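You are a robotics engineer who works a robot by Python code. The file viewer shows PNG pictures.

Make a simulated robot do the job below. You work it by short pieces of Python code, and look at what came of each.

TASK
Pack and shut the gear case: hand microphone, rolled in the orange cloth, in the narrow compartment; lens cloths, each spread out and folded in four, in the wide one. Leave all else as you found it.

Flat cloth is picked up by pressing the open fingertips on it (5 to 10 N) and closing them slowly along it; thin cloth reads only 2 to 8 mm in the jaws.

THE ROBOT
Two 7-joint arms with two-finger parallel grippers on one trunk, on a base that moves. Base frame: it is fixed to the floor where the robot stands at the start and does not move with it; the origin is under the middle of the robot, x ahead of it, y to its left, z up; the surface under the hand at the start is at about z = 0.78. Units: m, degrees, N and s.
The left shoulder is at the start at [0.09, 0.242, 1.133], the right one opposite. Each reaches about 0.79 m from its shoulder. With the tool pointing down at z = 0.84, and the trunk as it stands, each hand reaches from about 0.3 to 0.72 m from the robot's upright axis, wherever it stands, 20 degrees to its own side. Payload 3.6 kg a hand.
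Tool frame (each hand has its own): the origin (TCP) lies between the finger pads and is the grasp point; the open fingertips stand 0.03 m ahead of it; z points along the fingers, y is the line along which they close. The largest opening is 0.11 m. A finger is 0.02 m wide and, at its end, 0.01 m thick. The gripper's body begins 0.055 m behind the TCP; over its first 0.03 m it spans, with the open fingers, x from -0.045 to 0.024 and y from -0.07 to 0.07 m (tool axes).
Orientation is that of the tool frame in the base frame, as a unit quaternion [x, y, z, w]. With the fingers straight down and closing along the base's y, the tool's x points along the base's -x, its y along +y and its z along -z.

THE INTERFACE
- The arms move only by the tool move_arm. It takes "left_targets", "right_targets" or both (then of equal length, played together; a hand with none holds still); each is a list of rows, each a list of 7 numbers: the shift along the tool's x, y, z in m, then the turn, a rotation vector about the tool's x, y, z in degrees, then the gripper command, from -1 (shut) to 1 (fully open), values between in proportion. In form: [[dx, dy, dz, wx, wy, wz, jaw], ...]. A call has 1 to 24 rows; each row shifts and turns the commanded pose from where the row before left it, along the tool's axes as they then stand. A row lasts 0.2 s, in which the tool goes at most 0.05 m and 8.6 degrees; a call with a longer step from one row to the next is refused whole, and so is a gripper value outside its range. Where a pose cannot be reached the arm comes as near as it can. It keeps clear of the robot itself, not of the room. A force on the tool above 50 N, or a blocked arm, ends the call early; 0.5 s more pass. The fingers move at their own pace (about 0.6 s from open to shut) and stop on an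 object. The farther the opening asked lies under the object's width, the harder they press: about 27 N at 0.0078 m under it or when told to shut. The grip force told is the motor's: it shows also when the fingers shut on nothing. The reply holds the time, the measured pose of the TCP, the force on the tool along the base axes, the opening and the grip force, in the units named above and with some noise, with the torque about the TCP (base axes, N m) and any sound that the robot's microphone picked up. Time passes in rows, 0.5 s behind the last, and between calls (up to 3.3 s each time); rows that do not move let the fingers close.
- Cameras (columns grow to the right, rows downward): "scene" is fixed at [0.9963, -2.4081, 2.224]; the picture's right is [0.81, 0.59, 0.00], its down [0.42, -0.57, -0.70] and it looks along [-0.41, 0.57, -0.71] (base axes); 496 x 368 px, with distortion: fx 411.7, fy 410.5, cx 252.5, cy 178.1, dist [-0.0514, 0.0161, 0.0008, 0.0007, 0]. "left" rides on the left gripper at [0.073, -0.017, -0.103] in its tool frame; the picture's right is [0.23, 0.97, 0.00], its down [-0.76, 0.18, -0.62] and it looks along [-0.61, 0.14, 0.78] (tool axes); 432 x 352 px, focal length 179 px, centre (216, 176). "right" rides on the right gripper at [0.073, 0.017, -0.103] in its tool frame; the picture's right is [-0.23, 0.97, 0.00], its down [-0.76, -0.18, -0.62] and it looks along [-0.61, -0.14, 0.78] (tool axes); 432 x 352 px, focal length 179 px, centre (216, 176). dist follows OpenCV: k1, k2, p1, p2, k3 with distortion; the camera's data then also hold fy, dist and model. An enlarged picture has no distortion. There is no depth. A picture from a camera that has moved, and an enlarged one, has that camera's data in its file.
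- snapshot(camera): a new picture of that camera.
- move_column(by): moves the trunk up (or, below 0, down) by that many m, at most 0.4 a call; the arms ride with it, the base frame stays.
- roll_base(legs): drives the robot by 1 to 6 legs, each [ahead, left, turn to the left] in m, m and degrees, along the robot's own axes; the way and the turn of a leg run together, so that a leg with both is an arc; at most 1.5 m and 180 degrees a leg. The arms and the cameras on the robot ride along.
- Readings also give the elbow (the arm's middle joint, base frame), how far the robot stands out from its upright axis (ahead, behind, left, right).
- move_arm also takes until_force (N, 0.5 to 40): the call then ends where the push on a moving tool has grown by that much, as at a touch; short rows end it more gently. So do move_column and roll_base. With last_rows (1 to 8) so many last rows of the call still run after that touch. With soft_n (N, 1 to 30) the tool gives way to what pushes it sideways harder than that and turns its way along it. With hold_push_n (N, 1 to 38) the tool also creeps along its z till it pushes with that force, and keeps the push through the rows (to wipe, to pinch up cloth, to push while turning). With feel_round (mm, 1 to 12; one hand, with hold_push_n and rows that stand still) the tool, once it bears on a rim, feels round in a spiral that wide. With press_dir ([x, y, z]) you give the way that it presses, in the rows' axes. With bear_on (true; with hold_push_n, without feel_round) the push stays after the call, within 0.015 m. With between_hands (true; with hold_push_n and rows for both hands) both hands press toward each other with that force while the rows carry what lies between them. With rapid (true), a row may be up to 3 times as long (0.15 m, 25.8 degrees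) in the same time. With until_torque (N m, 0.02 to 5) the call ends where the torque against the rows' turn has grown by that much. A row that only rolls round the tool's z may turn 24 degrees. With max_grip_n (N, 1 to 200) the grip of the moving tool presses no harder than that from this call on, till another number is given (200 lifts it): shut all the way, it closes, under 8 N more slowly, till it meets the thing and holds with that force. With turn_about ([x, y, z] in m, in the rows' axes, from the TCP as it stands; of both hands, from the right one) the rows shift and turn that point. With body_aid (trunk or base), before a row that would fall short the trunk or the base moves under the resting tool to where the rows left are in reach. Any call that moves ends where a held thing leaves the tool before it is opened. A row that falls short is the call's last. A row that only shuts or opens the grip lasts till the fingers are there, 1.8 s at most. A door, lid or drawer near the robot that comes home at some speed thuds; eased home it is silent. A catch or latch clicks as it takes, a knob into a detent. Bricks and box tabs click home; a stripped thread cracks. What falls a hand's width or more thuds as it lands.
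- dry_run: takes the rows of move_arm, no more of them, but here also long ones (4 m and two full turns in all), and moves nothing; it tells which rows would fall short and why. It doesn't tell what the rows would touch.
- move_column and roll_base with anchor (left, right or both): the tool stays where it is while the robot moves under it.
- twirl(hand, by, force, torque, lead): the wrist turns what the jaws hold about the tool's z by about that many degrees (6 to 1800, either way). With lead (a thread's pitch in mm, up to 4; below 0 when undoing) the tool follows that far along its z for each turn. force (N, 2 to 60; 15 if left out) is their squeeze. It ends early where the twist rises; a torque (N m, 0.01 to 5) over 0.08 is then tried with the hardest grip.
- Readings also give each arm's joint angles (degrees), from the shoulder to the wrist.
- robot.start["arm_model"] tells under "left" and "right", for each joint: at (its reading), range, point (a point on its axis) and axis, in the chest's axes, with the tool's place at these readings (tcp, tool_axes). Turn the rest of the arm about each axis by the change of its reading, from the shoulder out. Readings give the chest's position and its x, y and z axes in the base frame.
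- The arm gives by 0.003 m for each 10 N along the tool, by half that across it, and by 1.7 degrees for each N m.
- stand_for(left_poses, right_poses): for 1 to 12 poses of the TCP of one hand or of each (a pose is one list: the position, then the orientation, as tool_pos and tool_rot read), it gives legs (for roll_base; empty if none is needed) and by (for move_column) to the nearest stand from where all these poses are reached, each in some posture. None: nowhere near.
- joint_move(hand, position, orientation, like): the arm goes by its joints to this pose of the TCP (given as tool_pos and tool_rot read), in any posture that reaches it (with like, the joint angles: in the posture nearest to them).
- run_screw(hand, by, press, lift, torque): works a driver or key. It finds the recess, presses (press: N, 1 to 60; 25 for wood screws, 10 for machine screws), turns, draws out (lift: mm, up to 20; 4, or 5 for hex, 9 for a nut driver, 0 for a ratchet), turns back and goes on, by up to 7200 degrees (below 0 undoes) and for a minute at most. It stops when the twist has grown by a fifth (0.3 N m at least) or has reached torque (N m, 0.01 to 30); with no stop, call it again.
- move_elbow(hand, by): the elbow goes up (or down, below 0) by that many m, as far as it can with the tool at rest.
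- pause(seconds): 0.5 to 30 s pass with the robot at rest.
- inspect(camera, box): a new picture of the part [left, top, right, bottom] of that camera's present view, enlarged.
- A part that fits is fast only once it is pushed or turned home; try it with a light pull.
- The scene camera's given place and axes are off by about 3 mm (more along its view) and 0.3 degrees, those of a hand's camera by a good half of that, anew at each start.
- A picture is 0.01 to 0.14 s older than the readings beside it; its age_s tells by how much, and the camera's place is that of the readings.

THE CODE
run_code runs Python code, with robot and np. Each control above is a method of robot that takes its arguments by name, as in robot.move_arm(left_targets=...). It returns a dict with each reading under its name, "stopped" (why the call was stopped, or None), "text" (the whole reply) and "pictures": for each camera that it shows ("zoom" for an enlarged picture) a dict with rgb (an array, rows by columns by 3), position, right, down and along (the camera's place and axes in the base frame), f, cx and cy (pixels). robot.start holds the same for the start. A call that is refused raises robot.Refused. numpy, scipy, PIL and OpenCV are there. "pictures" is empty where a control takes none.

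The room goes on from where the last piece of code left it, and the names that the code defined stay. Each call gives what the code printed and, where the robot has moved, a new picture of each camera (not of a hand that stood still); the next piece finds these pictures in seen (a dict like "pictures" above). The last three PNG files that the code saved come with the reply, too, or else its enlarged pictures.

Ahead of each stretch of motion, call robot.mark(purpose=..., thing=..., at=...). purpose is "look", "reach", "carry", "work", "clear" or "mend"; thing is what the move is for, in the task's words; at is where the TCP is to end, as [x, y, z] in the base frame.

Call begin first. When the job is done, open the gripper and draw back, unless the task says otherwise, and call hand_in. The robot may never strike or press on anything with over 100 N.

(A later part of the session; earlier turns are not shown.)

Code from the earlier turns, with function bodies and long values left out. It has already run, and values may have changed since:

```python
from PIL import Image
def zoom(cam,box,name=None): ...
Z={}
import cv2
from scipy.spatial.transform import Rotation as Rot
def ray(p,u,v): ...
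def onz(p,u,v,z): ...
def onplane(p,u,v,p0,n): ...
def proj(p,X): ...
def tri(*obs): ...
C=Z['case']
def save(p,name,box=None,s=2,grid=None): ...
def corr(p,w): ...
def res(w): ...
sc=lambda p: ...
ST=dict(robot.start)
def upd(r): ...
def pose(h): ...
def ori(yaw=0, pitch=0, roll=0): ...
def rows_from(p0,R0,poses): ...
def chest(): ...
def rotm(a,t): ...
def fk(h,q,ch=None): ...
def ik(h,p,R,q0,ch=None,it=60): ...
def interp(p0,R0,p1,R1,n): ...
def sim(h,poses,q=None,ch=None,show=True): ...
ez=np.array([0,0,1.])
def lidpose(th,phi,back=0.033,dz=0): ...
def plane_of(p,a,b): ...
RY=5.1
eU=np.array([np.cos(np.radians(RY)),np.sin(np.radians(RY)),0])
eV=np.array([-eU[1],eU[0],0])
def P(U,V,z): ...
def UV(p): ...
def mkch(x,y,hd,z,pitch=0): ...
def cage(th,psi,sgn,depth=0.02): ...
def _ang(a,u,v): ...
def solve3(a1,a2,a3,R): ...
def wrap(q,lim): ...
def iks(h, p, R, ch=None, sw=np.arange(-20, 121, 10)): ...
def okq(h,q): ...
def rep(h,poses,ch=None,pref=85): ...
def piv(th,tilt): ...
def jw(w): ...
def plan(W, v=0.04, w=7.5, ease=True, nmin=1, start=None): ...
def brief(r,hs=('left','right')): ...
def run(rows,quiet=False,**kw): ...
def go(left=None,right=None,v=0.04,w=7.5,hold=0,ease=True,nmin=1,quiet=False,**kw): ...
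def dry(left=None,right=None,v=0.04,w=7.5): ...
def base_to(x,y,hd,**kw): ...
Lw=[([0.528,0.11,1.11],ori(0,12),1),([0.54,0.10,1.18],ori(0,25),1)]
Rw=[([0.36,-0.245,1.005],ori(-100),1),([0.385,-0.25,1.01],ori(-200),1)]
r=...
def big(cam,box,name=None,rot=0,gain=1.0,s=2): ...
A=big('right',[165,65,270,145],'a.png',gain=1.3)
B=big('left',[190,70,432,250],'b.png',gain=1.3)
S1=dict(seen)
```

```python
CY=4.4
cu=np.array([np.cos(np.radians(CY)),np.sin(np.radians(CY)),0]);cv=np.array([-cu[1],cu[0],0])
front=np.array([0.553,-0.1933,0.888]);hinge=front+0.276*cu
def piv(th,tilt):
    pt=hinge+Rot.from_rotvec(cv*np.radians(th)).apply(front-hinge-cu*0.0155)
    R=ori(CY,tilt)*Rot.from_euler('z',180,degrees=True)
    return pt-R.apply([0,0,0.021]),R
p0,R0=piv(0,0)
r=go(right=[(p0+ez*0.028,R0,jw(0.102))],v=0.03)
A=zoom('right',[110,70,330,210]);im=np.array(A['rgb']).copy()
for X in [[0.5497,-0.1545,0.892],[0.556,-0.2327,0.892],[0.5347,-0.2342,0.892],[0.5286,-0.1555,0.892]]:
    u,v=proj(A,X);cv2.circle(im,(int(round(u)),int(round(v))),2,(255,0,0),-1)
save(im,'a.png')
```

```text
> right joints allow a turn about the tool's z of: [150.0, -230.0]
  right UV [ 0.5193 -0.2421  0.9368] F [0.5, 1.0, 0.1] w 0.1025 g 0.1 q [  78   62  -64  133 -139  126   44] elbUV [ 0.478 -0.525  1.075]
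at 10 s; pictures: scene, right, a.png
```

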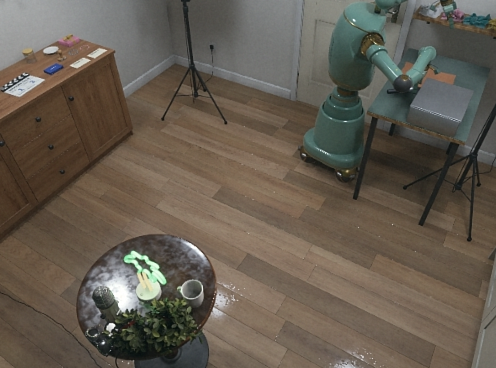

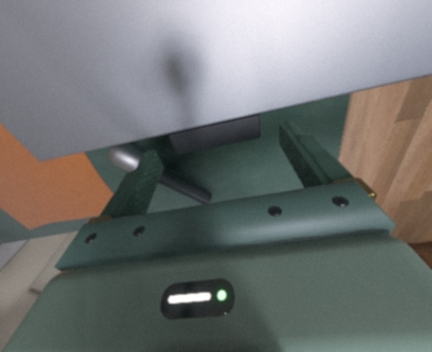

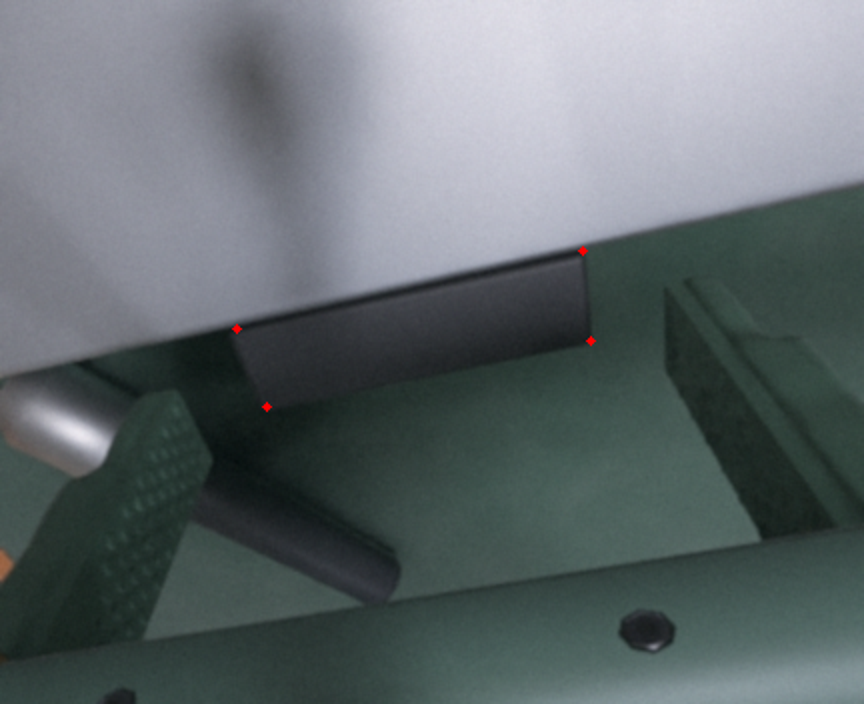

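```python
p,R=pose('right')
for s in(1,-1): print([np.round(2*proj(A,p+R.apply([x,s*0.0512,0.03]))) for x in(0.01,-0.01)])
r=go(right=[(p0,R0,jw(0.097))],v=0.012,until_force=6)
if not r['stopped']:
    r=run({'right':[[0,0,0,0,0,0,-1]]},max_grip_n=16)
    robot.mark(purpose="work",thing="lid of the gear case",at=list(piv(100,30)[0]))
    r=go(right=[piv(t,0) for t in(5,10,15,20)],v=0.015,hold=2)
    print(r['right_torque'])
```

```text
[array([661., 283.]), array([662., 372.])]
[array([178., 386.]), array([215., 459.])]
  > right joints allow a turn about the tool's z of: [140.0, -230.0]
  right UV [ 0.5184 -0.2413  0.9091] F [0.1, 0.1, 0.1] w 0.0974 g 0.0 q [  74   62  -65  132 -142  122   46] elbUV [ 0.474 -0.525  1.063]
  > right joints allow a turn about the tool's z of: [140.0, -230.0]
  right UV [ 0.5185 -0.2413  0.9094] F [1.7, 0.0, 1.4] w 0.0798 g 16.7 q [  73   62  -65  133 -142  122   46] elbUV [ 0.473 -0.526  1.063]
  > right joints allow a turn about the tool's z of: [150.0, -220.0]
  right UV [ 0.5361 -0.2412  1.0068] F [3.4, -0.4, -3.3] w 0.0798 g 16.7 q [  91   60  -64  128 -135  136   36] elbUV [ 0.492 -0.514  1.112]
[-0.02, 0.09, 0.0]
at 15 s; pictures: scene, right
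```

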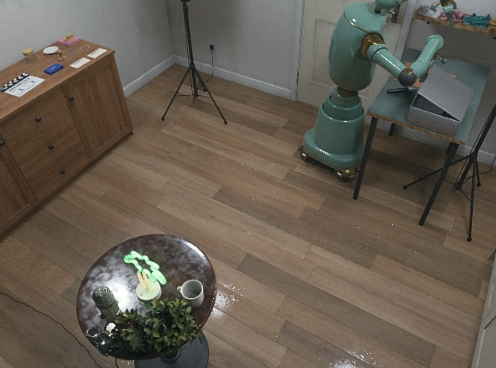

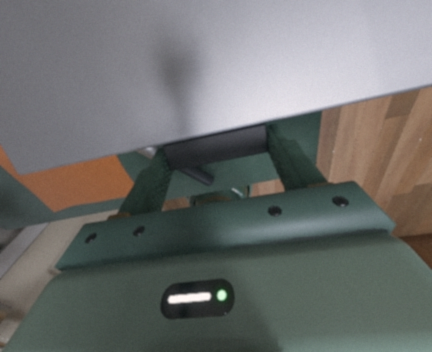

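```python
A=big('scene',[405,60,480,140],'a.png',gain=1.4)
B=big('scene',[440,105,475,135],'b.png',gain=1.4)
print(2*proj(B,hinge-cv*0.174),2*proj(B,hinge-cv*0.174-ez*0.01),2*proj(B,hinge-cv*0.174+cu*0.01))
```

```text
[572.0503 409.2706] [556.289  445.7538] [619.5466 423.4513]
at 15 s; pictures: a.png, b.png
```

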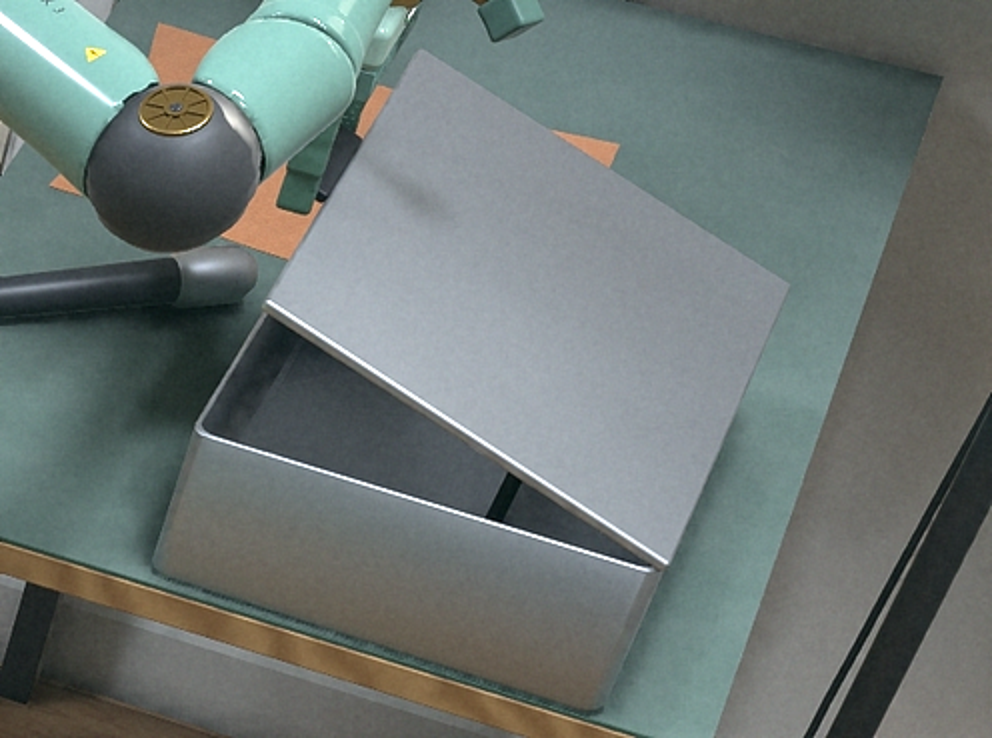

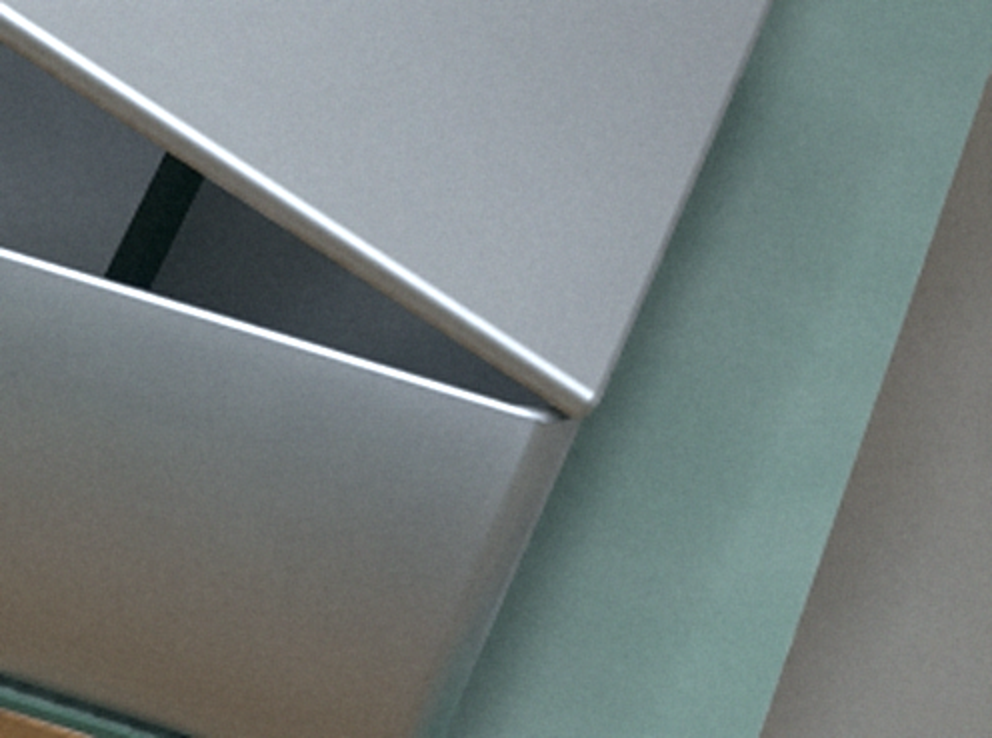

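```python
hinge=front+0.279*cu-0.003*ez
tilt=lambda t: float(np.interp(t,[20,50,90,110],[0,5,27,40]))
path=[piv(t,tilt(t)) for t in np.arange(25,56,5)]
r=go(right=path,v=0.025,hold=2)
F=np.array(r['right_force']);th=np.radians(55);rad=-(F@cu)*np.cos(th)+F[2]*np.sin(th);print('radial',rad)
if abs(rad)<7 and not r['stopped']:
    path=[piv(t,tilt(t)) for t in [60,65,70,75,80,84,88]]
    dry(right=path)
    r=go(right=path,v=0.025,hold=2);print(r['right_torque'])
A=big('scene',[405,20,496,140],'a.png',gain=1.4)
```

```text
> right joints allow a turn about the tool's z of: [170.0, -190.0]
  right UV [ 0.6437 -0.243   1.1497] F [1.7, 0.5, -6.0] w 0.0798 g 16.9 q [ 126   52  -85   97 -133  140   13] elbUV [ 0.498 -0.48   1.223]
radial -5.909120518720342
6 rows: every row is in reach
  > right joints allow a turn about the tool's z of: [180.0, -180.0]
  right UV [ 0.7954 -0.2444  1.1983] F [-1.0, 1.8, -7.5] w 0.0798 g 16.1 q [ 126   39  -86   65 -141  121    2] elbUV [ 0.518 -0.416  1.243]
[-0.06, 0.23, 0.02]
at 19 s; pictures: scene, right, a.png
```

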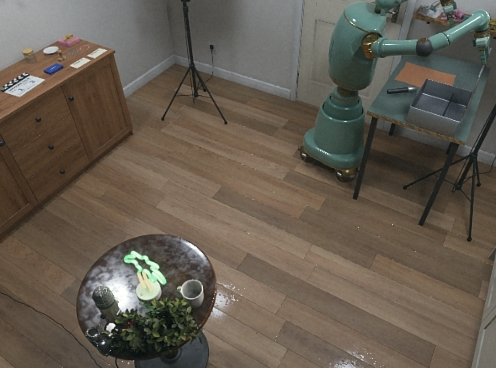

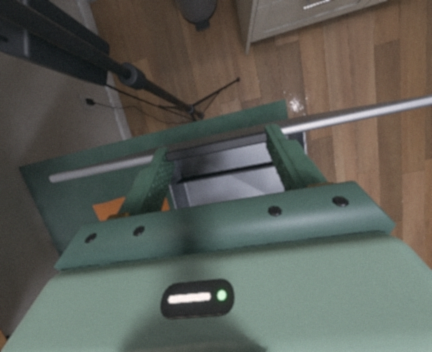

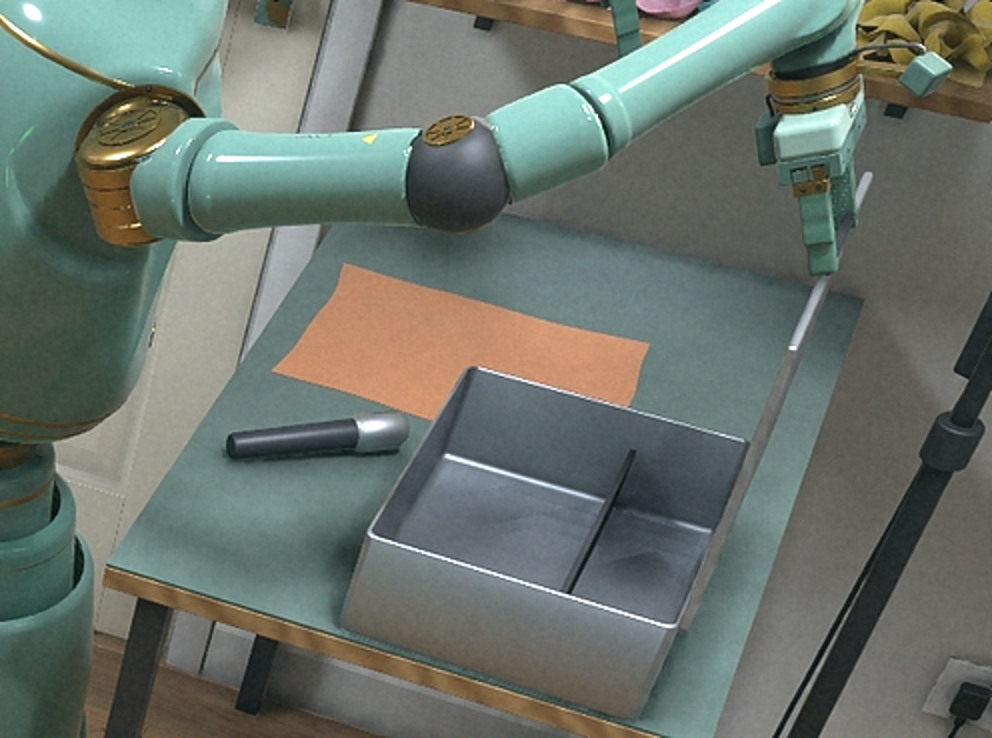

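```python
X,e=tri((A,950/2,440/2),(seen['right'],128,75));print('tripod collar',X,UV(X),e)
CaseA=A
if np.linalg.norm(X[:2]-[0.9,0.0])>0.1:
    hinge0=hinge.copy();front=front+0.0025*cu*1.0
    path=[piv(t,tilt(t)) for t in [91,95,99,103,107,111]]
    dry(right=path)
    r=go(right=path,v=0.006,until_force=4);print(r['right_torque'])
    p,R=pose('right');d=p+R.apply([0,0,0.021])-hinge;print('angle',np.degrees(np.arctan2(d[2],-d@cu)))
```

```text
tripod collar [0.9723 0.01   0.9404] [ 0.9694 -0.0765  0.9404] [0.0046, 0.0046]
at 19 s; pictures: none, as the robot has not moved
```

```python
print(ST['t'],pose('right')[0],ST['right_gripper_width'])
RA=big('right',[0,0,200,160],'a.png',gain=1.6)
SB=big('scene',[450,30,496,170],'b.png',gain=1.6)
for z in(0.94,1.1,1.2,1.3): print(z,2*proj(RA,[0.9723,0.01,z]),2*proj(SB,[0.9723,0.01,z]))
```

```text
19.2 [ 0.814  -0.1727  1.1983] 0.0798
0.94 [560.2822 334.606 ] [960.6207 325.1392]
1.1 [228.6787 160.1159] [1027.4207  191.1718]
1.2 [-439.8072 -191.6419] [1072.8218  100.12  ]
1.3 [-9052.6452 -4723.7239] [1121.3833    2.7301]
at 19 s; pictures: a.png, b.png
```

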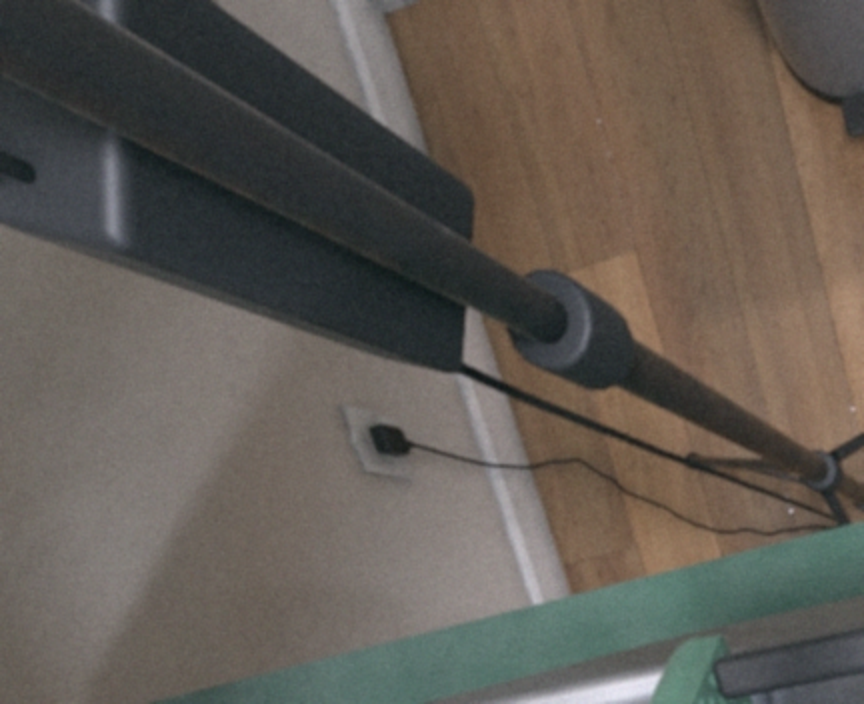

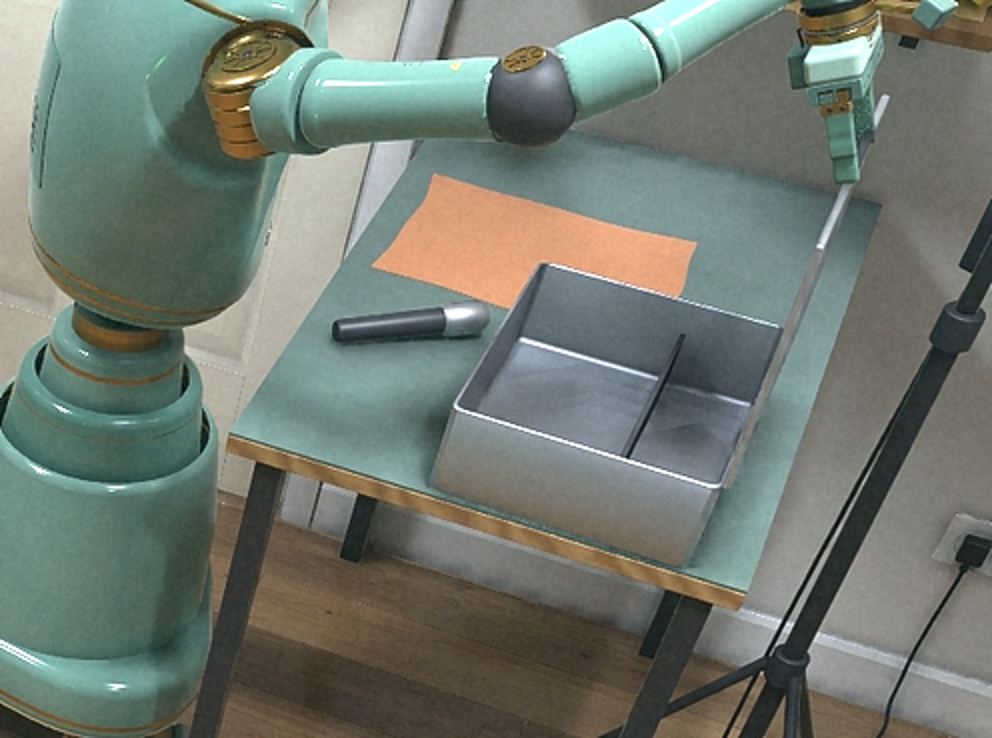

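```python
hinge0=hinge.copy();front=front+0.002*cu
path=[piv(t,tilt(t)) for t in [91,95,99,103,107,111]]
r=go(right=path,v=0.006,until_force=4);print(r['right_torque'])
p,R=pose('right');d=p+R.apply([0,0,0.021])-hinge;print('angle',np.degrees(np.arctan2(d[2],-d@cu)))
A=big('scene',[430,20,496,140],'a.png',gain=1.4)
```

```text
STOPPED: stopped in row 10 (right hand): the force on the tool changed by as much as was asked; the commanded pose now lies on the row's line, as far along as the tool got
  > right joints allow a turn about the tool's z of: [170.0, -180.0]
  > stopped in row 10 (right hand): the force on the tool changed by as much as was asked; the commanded pose now lies on the row's line, as far along as the tool got
  right UV [ 0.8405 -0.2452  1.1946] F [-0.1, 0.8, -3.3] w 0.0798 g 16.0 q [ 122   36  -84   57 -143  110    3] elbUV [ 0.526 -0.399  1.232]
[-0.15, 0.06, -0.03]
angle 97.6392743439594
at 22 s; pictures: scene, right, a.png
```

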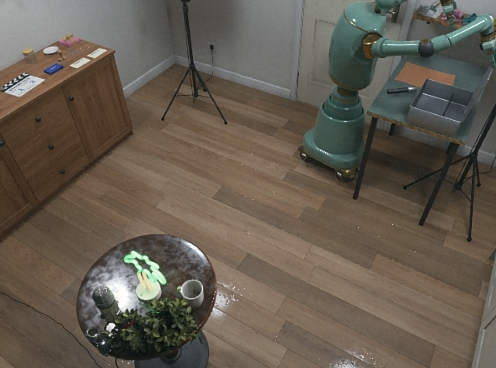

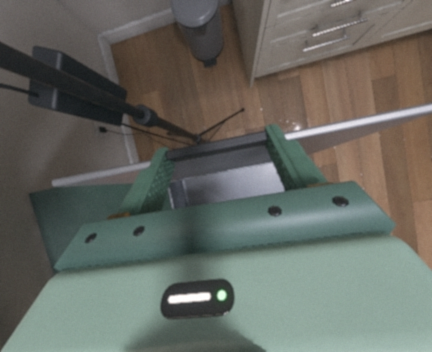

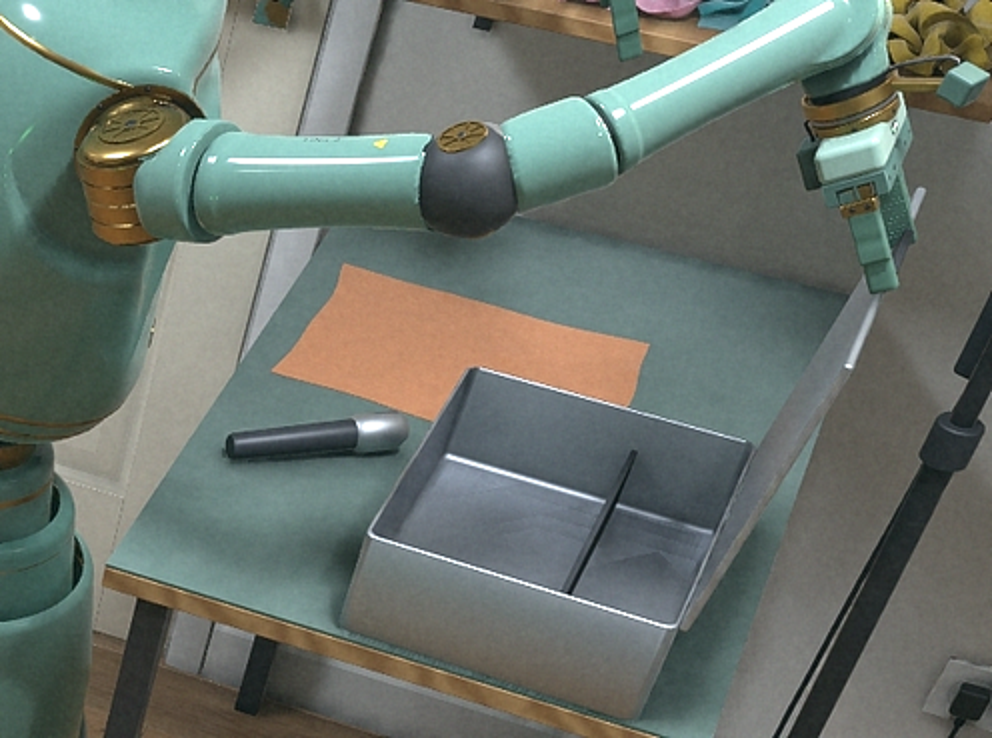

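```python
path=[piv(t,tilt(t)) for t in [101,104,107,110,113]]
r=go(right=path,v=0.006,until_force=3.5);print(r['right_torque'])
p,R=pose('right');d=p+R.apply([0,0,0.021])-hinge;print('angle',np.degrees(np.arctan2(d[2],-d@cu)))
A=big('scene',[430,20,496,140],'a.png',gain=1.4)
```

```text
STOPPED: stopped in row 2 (right hand): the force on the tool changed by as much as was asked; the commanded pose now lies on the row's line, as far along as the tool got
  > right joints allow a turn about the tool's z of: [170.0, -180.0]
  > stopped in row 2 (right hand): the force on the tool changed by as much as was asked; the commanded pose now lies on the row's line, as far along as the tool got
  right UV [ 0.8407 -0.2452  1.1946] F [-0.4, -0.2, -3.2] w 0.0798 g 16.4 q [ 122   36  -84   58 -143  110    3] elbUV [ 0.526 -0.399  1.232]
[-0.07, 0.02, 0.04]
angle 97.69152317563741
at 23 s; pictures: scene, a.png
```

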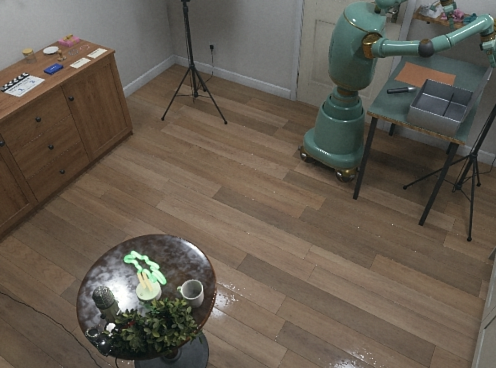

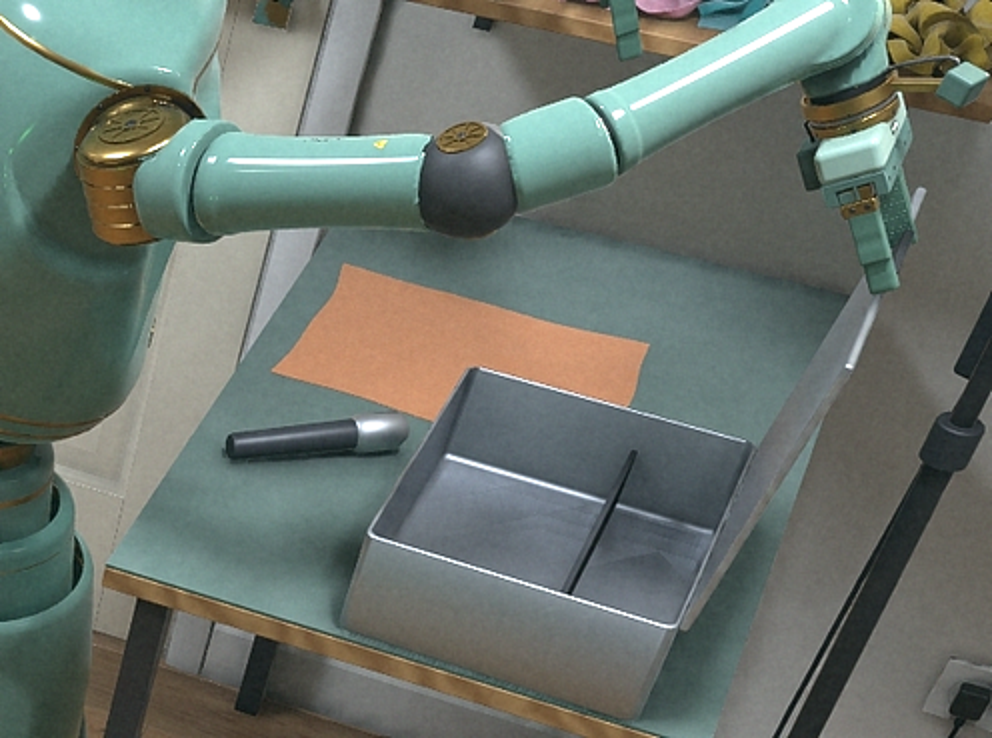

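```python
LIDPOSE=pose('right');LIDQ=list(ST['right_joint angles']);LIDBASE=list(ST['robot x, y, heading'])
M=big('scene',[380,70,425,105],'a.png',gain=1.3)
O=big('scene',[390,55,462,100],'b.png',gain=1.2)
K=big('scene',[405,72,478,138],'c.png',gain=1.4)
```

```text
at 23 s; pictures: a.png, b.png, c.png
```

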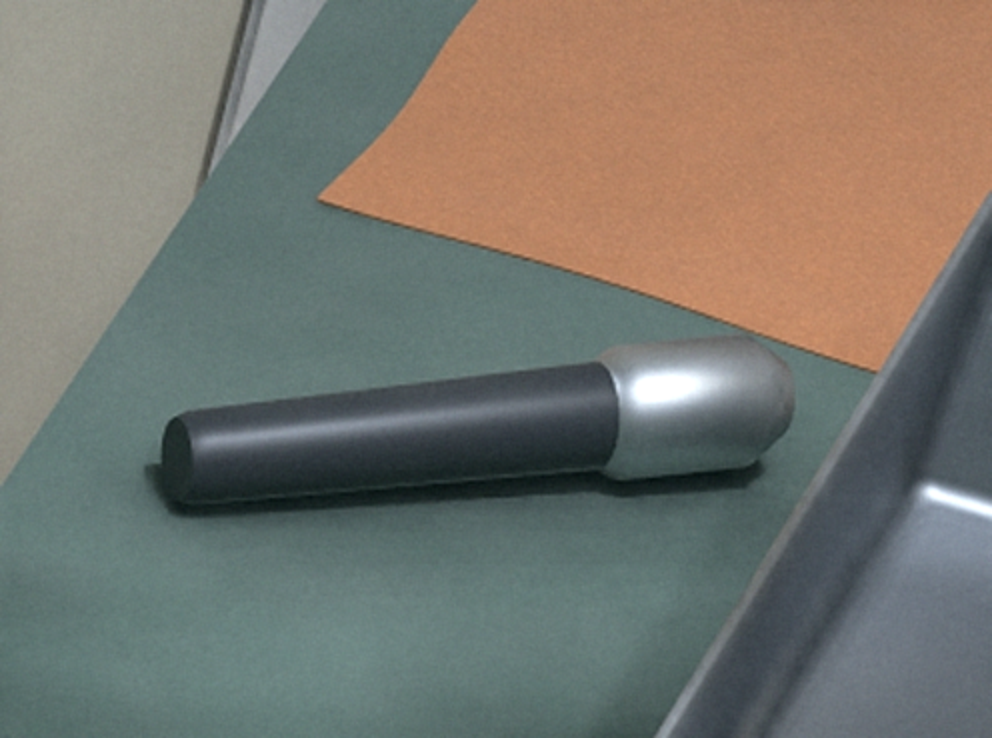

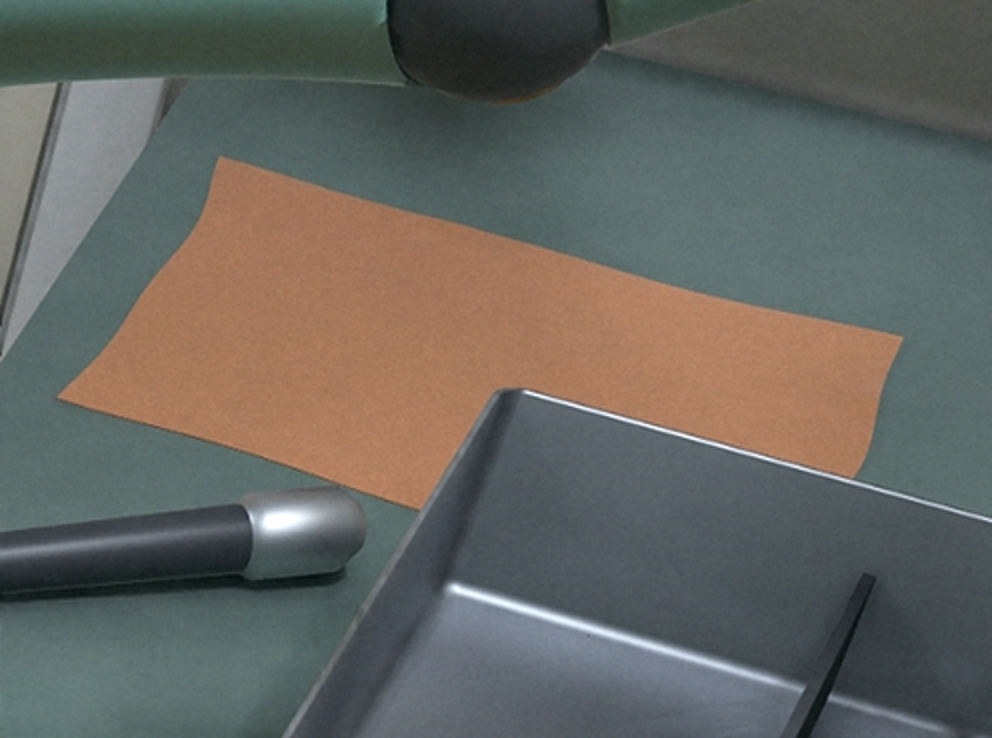

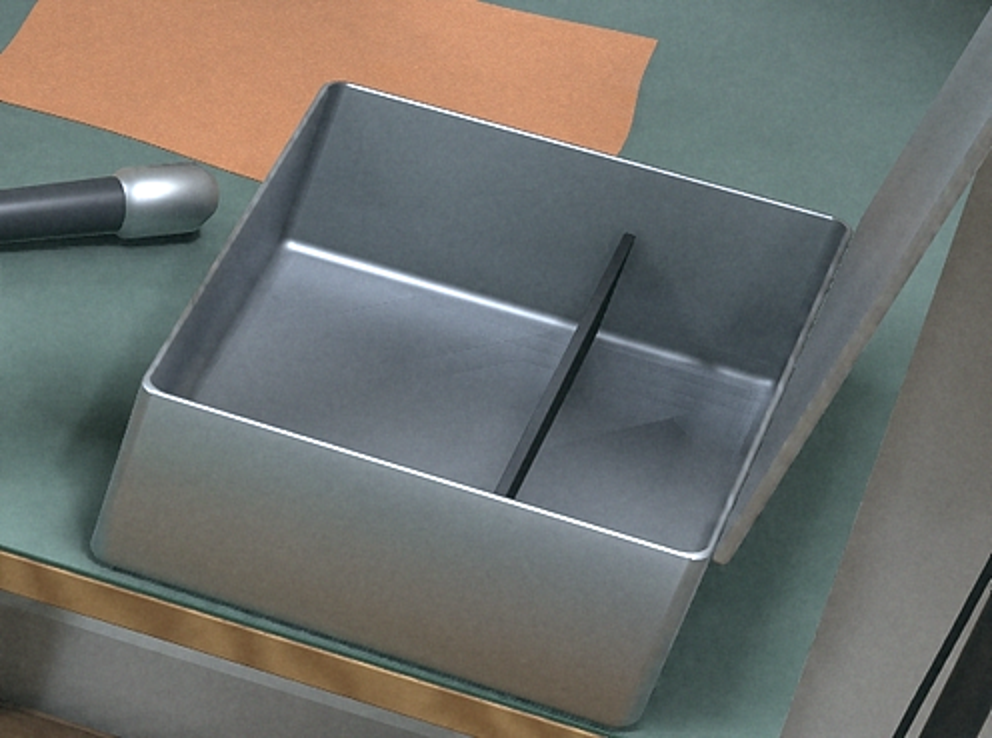

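```python
h2=lambda p,u,v:(p,u/2,v/2)
e1=tri(h2(M,178,458),(Z['R'],110,117));e2=tri(h2(M,785,400),(Z['L'],252,112));e3=tri(h2(M,610,416),(Z['L'],190,25))
print(e1,e2,e3)
d=e2[0]-e1[0];print('len',np.linalg.norm(d),'heading',np.degrees(np.arctan2(d[1],d[0])),'mid UV',UV((e1[0]+e2[0])/2))
dist=np.linalg.norm(M['position']-e3[0]);print('diam',[x/2/M['f']*dist for x in(94,106,135)])
print('cloth',[UV(onz(*h2(O,u,v),0.777)) for u,v in[(58,399),(220,156),(903,337),(140,297),(205,215),(420,511),(865,460)]])
print('cloth far right',UV(onz(Z['L'],347,306,0.777)),UV(onz(S1['left'],243,69,0.777)))
print('rim',[UV(onz(*h2(K,u,v),0.886)) for u,v in[(328,78),(853,222),(708,562),(138,390)]])
for u,v in[(629,236),(587,335),(290,243),(772,383)]: print('far wall',UV(onplane(*h2(K,u,v),P(0,-0.075,0),eV)))
```

```text
(array([ 0.3637, -0.1505,  0.7913]), [0.0007, 0.0007]) (array([ 0.5024, -0.0286,  0.7988]), [0.0008, 0.0008]) (array([ 0.4607, -0.0669,  0.7986]), [0.0026, 0.0026])
len 0.18479178355795425 heading 41.32604908835627 mid UV [ 0.4234 -0.1277  0.795 ]
diam [np.float64(0.031047015876818605), np.float64(0.03501046471215715), np.float64(0.04458879939755864)]
cloth [array([0.3361, 0.0047, 0.777 ]), array([0.3359, 0.2769, 0.777 ]), array([0.6778, 0.2678, 0.777 ]), array([0.342 , 0.1185, 0.777 ]), array([0.3467, 0.214 , 0.777 ]), array([ 0.5147, -0.0074,  0.777 ]), array([0.6862, 0.1431, 0.777 ])]
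cloth far right [ 0.68   -0.0043  0.777 ] [0.6797 0.2674 0.777 ]
rim [array([ 0.5376, -0.0706,  0.886 ]), array([ 0.8138, -0.0772,  0.886 ]), array([ 0.8096, -0.4226,  0.886 ]), array([ 0.5316, -0.418 ,  0.886 ])]
far wall [ 0.7128 -0.075   0.8432]
far wall [ 0.7113 -0.075   0.7783]
far wall [ 0.5463 -0.075   0.7843]
far wall [ 0.8085 -0.075   0.7802]
at 23 s; pictures: none, as the robot has not moved
```

```python
def swivel(h,q,ch=None):
    cp,cR=ch or chest();_,_,pts,_=fk(h,q,ch);w=cR.T@(pts[5]-pts[1]);e=cR.T@(pts[3]-pts[1])
    a=w/np.linalg.norm(w);ref=np.array([-0.5,0,-1.]);dn=ref-a*(a@ref);dn/=np.linalg.norm(dn);out=np.cross(a,dn)*(1 if h=='left' else -1)
    return np.degrees(np.arctan2(e@out,e@dn))
for h,q in [('left',robot.start['left_joint angles']),('left',ST['left_joint angles']),('right',robot.start['right_joint angles']),('right',[90,60,-62,131,-134,137,39]),('right',[74,62,-65,132,-142,122,46]),('right',[126,52,-85,97,-133,140,13]),('right',LIDQ)]: print(h,round(swivel(h,q)))
MUV=np.array([eU,eV,ez])
def boxd(X,lo,hi): return np.linalg.norm(np.maximum(0,np.maximum(np.array(lo)-X,X-np.array(hi))),axis=-1)
SHTOP=1.15
def clear(h,q,ch=None,hand=True):
    p,R,pts,_=fk(h,q,ch);t=np.linspace(0,1,9)[:,None]
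    segs=[(pts[1],pts[3],0.05),(pts[3],pts[5],0.048)]+([(pts[5],p-R[:,2]*0.09,0.05)] if hand else [])
    m=9
    for a,b,r in segs:
        X=(a+(b-a)*t)@MUV.T
        m=min(m,boxd(X,[0.30,0.297,1.075],[0.93,0.51,1.095]).min()-r,boxd(X,[0.32,0.33,1.09],[0.9,0.51,SHTOP]).min()-r,(0.487-X[:,1]).min()-r)
    return m
def stUV(U,V,hd,z=1.135,pitch=11.4):
    p=P(U,V,0);return mkch(p[0],p[1],hd+RY,z,pitch)
def oU(yaw=0,pitch=0,spin=0): return ori(yaw+RY,pitch)*Rot.from_euler('z',-spin,degrees=True)
print('now',UV([*ST['robot x, y, heading'][:2],0]))
def cmap(h,ch,R,sws=(70,85,100),z=0.81):
    for U in(0.36,0.44,0.52,0.60,0.68):
        s='U%.2f '%U
        for V in(-0.02,0.06,0.135,0.2,0.26):
            d,res=iks(h,P(U,V,z),R,ch,sws);a={r[0]:r for r in res if okq(h,r[1])}
            s+='|'+' '.join(('%3d'%min(99,round(100*clear(h,a[k][1],ch)))) if k in a else '  .' for k in sws)
        print(s)
for st in[(0.07,-0.135,20),(0.07,-0.19,30),(0.08,-0.19,40)]:
    print(st,'left');cmap('left',stUV(*st),oU(0,0))
    print('right');cmap('right',stUV(*st),oU(0,0,-120))
```

```text
left 105
left 122
right 89
right 74
right 77
right 74
right 68
now [ 0.0704 -0.1347  0.    ]
(0.07, -0.135, 20) left
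U0.36 | 13   8   3| 12   7   1|  8   4   0|  5   2   0|  3   1  -1
U0.44 | 12   7   3| 10   5  -1|  7   3  -2|  4   1  -3|  3   0  -3
U0.52 | 11   8   5|  8   3  -1|  6   1  -3|  4   1  -4|  3  -1  -4
U0.60 | 13  11  10|  8   6   4|  5   2  -1|  2  -1  -4|  0  -2  -5
U0.68 |  .   .   .|  .   .   .|  .   .   .|  .   .   .|  .   .   .
right
U0.36 |  .   .  28|  .   .  20|  .   .  13|  .   .   .|  .   .   .
U0.44 |  .   .  28|  .   .  20|  .   .  13|  .   .   .|  .   .   .
U0.52 |  .  28  28|  .  20  20|  .  13  13|  .   .   .|  .   .   .
U0.60 |  .  28  28|  .  20  20|  .   .   .|  .   .   .|  .   .   .
U0.68 | 28  28  28|  .   .   .|  .   .   .|  .   .   .|  .   .   .
(0.07, -0.19, 30) left
U0.36 | 18  12   6| 14   9   5| 10   7   4|  6   4   2|  3   2   0
U0.44 | 16  10   6| 12   8   3|  8   5   1|  5   2  -1|  3   1  -1
U0.52 | 15  11   9| 11   7   4|  8   4   1|  5   2  -1|  3   0  -2
U0.60 |  .  18  18| 14  13  12| 11  10   9|  7   7   7|  .   .   .
U0.68 |  .   .   .|  .   .   .|  .   .   .|  .   .   .|  .   .   .
right
U0.36 |  .   .  28|  .   .  20|  .   .  13|  .   .   .|  .   .   .
U0.44 |  .  28  28|  .  20  20|  .  13  13|  .   .   .|  .   .   .
U0.52 |  .  28  28|  .  20  20|  .  13  13|  .   .   .|  .   .   .
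U0.60 |  .  28  28|  .  20  20|  .   .   .|  .   .   .|  .   .   .
U0.68 | 28  28  28| 20  20  20|  .   .   .|  .   .   .|  .   .   .
(0.08, -0.19, 40) left
U0.36 | 20  15   9| 15  12   8| 11   8   6|  7   5   3|  3   3   1
U0.44 | 18  13   9| 14  10   6| 10   7   4|  7   4   1|  3   2   0
U0.52 | 17  14  12| 13  10   8| 10   7   5|  7   5   3|  3   3   1
U0.60 |  .   .   .|  .   .   .|  .   .   .|  .   .   .|  .   .   .
U0.68 |  .   .   .|  .   .   .|  .   .   .|  .   .   .|  .   .   .
right
U0.36 |  .   .  28|  .   .  20|  .   .  13|  .   7   7|  .   .   .
U0.44 |  .  28  28|  .  20  20|  .  13  13|  .   7   7|  .   .   .
U0.52 |  .  28  28|  .  20  20|  .  13  13|  .   7   7|  .   .   .
U0.60 | 28  28  28| 20  20  20| 13  13  13|  .   .   .|  .   .   .
U0.68 | 28  28  28| 20  20  20| 13  13  13|  .   .   .|  .   .   .
at 23 s; pictures: none, as the robot has not moved
```

```python
def before_base(p,R,x,y,hd):
    x0,y0,h0=ST['robot x, y, heading'];Q=Rot.from_euler('z',h0-hd,degrees=True)
    return np.array([x0,y0,0])+Q.apply(np.array(p)-[x,y,0]),Q*R
def hand(hd,tilt=0):
    # fingers lean toward room heading hd; the camera rides on that (upper) side
    return ori(hd+RY,tilt)*Rot.from_euler('z',180,degrees=True)
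mA,mB=e1[0],e2[0];md=(mB-mA)/np.linalg.norm(mB-mA)
mg=mA+md*0.098;print(UV(mg))
Rm=hand(36.2,10)
B1=P(0.07,-0.16,0);B1=(B1[0],B1[1],33+RY)
pp,Rp=before_base(mg+ez*0.15-Rm.apply([0,0,0.0]),Rm,*B1)
print(UV(pp));rep('right',[(pp,Rp)]);rep('right',[(mg+ez*0.15,Rm),(mg+ez*0.017,Rm),(P(0.445,0.14,0.815),hand(90,10))],ch=mkch(*B1,1.135,11.4))
p,R=pose('right')
robot.mark(purpose="clear",thing="lid of the gear case",at=list(p-R.apply([0,0,0.04])))
r=run({'right':[[0,0,0,0,0,0,jw(0.1)]]},max_grip_n=200,quiet=True)
robot.mark(purpose="reach",thing="hand microphone",at=list(mg+ez*0.017))
Wp=[(p-R.apply([0,0,0.035])-eU*0.01,R,jw(0.1)),(P(0.62,-0.235,1.12),hand(8,18),jw(0.09)),(pp,Rp,jw(0.07))]
dry(right=Wp)
r=go(right=Wp)
if not r['stopped']: r=base_to(*B1)
A=big('scene',[400,20,496,140],'a.png',gain=1.4)
```

```text
[ 0.4279 -0.1244  0.7953]
[ 0.4268 -0.183   0.9453]
[ 0.427 -0.183  0.945] d=0.208 NONE
[ 0.428 -0.124  0.945] d=0.210 NONE
[ 0.428 -0.124  0.812] d=0.248 sw 105..140 @105 q=[  86   46 -109  143 -162   99   69] elbUV=[ 0.58 -0.37  1.06]
[0.445 0.14  0.815] d=0.470 sw 80..140 @100 q=[  82    9  -89   89 -141   93   -4] elbUV=[ 0.53 -0.17  1.03]
15 rows: right hand would fall short: row 13, 14, 15 (row 13: joint 4 at its end (1 is at the shoulder); short by 0.03 m and 2.0 degrees; the last pose is in reach with the trunk moved by 0.1 m; with body_aid the robot looks for a place from which the rows are in reach)
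  > right hand out of reach, approached as far as the arm can: row 13 (row 13: joint 4 at its end (1 is at the shoulder); short by 0.03 m and 2.0 degrees)
  > right joints allow a turn about the tool's z of: [150.0, -230.0]
  right UV [ 0.4843 -0.2065  1.0059] F [0.2, 0.0, -0.1] w 0.0739 g 0.0 q [ 104   57  -77  144 -131  120   46] elbUV [ 0.502 -0.498  1.147]
  left UV [0.468  0.2197 1.1801] F [0.1, 0.2, 0.0] w 0.11 g 0.0 q [ 127   26  -82   94  132 -121  110] elbUV [0.173 0.33  1.261]
  right UV [ 0.4899 -0.1341  1.0059] F [0.0, 0.1, -0.3] w 0.0739 g 0.0 q [ 104   57  -77  144 -131  120   46] elbUV [ 0.573 -0.416  1.147]
[0.0854, -0.1529, 38.0] [0.56, 0.29, 0.42, 0.56]
at 29 s; pictures: scene, right, left, a.png
```

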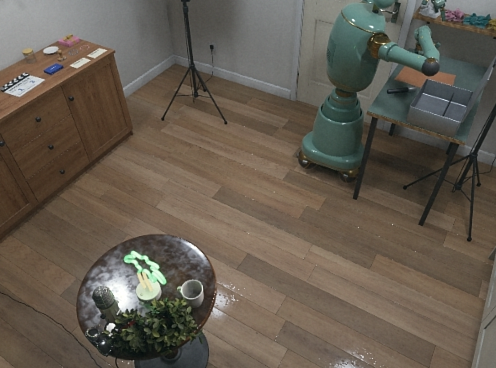

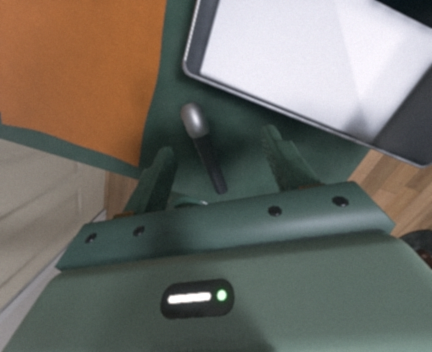

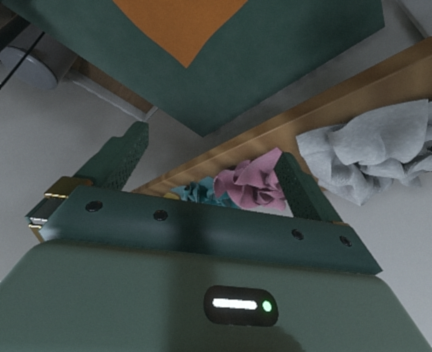

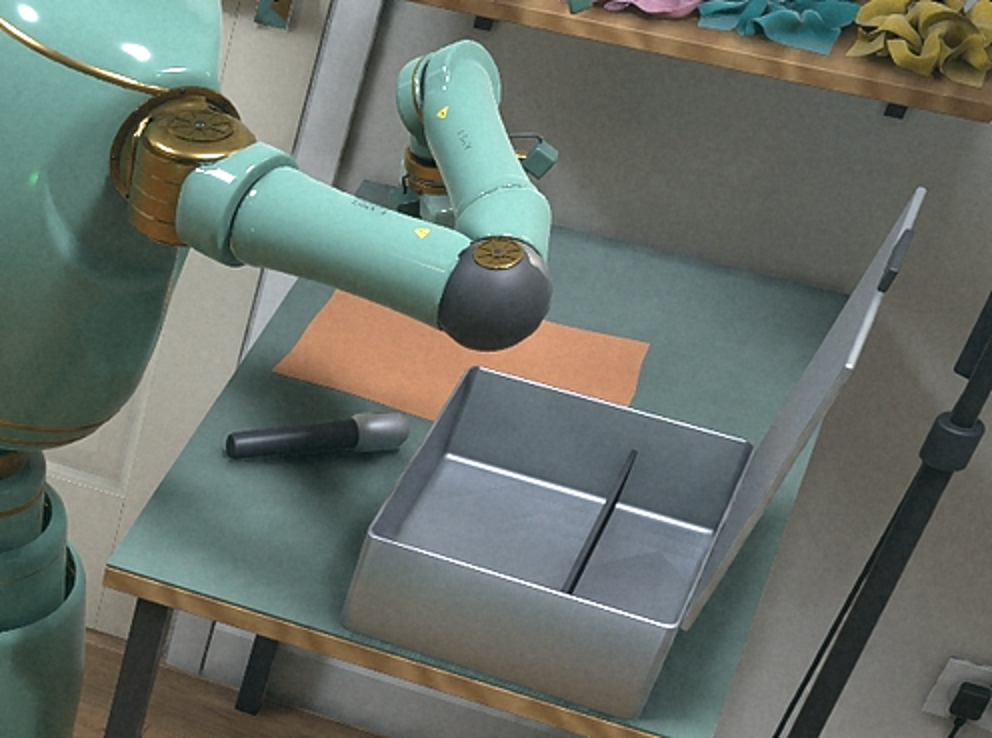

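```python
def dry(left=None,right=None,v=0.04,w=7.5):
    W={h:L for h,L in(('left',left),('right',right)) if L}
    rows,PO=plan(W,v,w);n=len(next(iter(rows.values())))
    if n>24:
        idx=np.round(np.linspace(0,n-1,24)).astype(int);rows={h:rows_from(*pose(h),[PO[h][i] for i in idx]) for h in rows}
    t=robot.dry_run(**{h+'_targets':R for h,R in rows.items()})['text'];ok='short' not in t
    if not ok: print('DRY',n,'rows:',t)
    return ok
def mark_pts(p,pts,name,gain=1.2,s=2,col=(255,0,0)):
    im=np.clip(np.asarray(p['rgb'])*gain,0,255).astype(np.uint8);im=cv2.resize(im,None,fx=s,fy=s,interpolation=cv2.INTER_CUBIC)
    for X in pts:
        u,v=proj(p,X)*s;cv2.circle(im,(int(round(u)),int(round(v))),3,col,-1)
    Image.fromarray(im).save(name)
A=zoom('right',[140,85,280,205]);mark_pts(A,[mA,mB,mg],'a.png',gain=1.6)
Wt=big('left',[285,85,432,215],'b.png',gain=1.3)
for t in(0,-5,-10):
    print(t);rep('right',[(mg+ez*0.1+0.015*md,hand(36.2,t)),(mg+ez*0.017,hand(36.2,t)),(P(0.43,-0.03,0.87),hand(60,t)),(P(0.45,0.14,0.815),hand(90,t))])
```

```text
0
[ 0.44  -0.116  0.896] d=0.259 sw 80..140 @85 q=[  73   46  -71  140 -152  130   40] elbUV=[ 0.57 -0.37  1.03]
[ 0.428 -0.124  0.812] d=0.273 sw 85..140 @90 q=[  69   48  -87  137 -157  112   49] elbUV=[ 0.56 -0.38  1.01]
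[ 0.43 -0.03  0.87] d=0.329 sw 85..140 @100 q=[  85   31  -88  125 -142  113   30] elbUV=[ 0.58 -0.28  1.06]
[0.45  0.14  0.815] d=0.500 sw 85..140 @100 q=[  82    3  -89   79 -142  105  -14] elbUV=[ 0.52 -0.14  1.03]
-5
[ 0.44  -0.116  0.896] d=0.275 sw 75..140 @85 q=[  74   46  -71  137 -146  129   38] elbUV=[ 0.57 -0.36  1.03]
[ 0.428 -0.124  0.812] d=0.288 sw 80..140 @90 q=[  70   47  -86  134 -150  111   47] elbUV=[ 0.56 -0.38  1.01]
[ 0.43 -0.03  0.87] d=0.345 sw 85..140 @100 q=[  86   29  -88  121 -139  116   27] elbUV=[ 0.58 -0.27  1.06]
[0.45  0.14  0.815] d=0.516 sw 85..140 @100 q=[  82    0  -88   74 -143  111  -19] elbUV=[ 0.51 -0.13  1.03]
-10
[ 0.44  -0.116  0.896] d=0.291 sw 75..140 @85 q=[  75   45  -72  134 -141  129   37] elbUV=[ 0.57 -0.36  1.03]
[ 0.428 -0.124  0.812] d=0.303 sw 75..140 @85 q=[  64   46  -79  131 -150  118   40] elbUV=[ 0.55 -0.38  0.99]
[ 0.43 -0.03  0.87] d=0.361 sw 85..140 @95 q=[  81   27  -83  118 -142  125   19] elbUV=[ 0.57 -0.26  1.04]
[0.45  0.14  0.815] d=0.531 sw 90..140 @105 q=[  85   -4  -92   68 -139  113  -22] elbUV=[ 0.5  -0.11  1.04]
at 29 s; pictures: a.png, b.png
```

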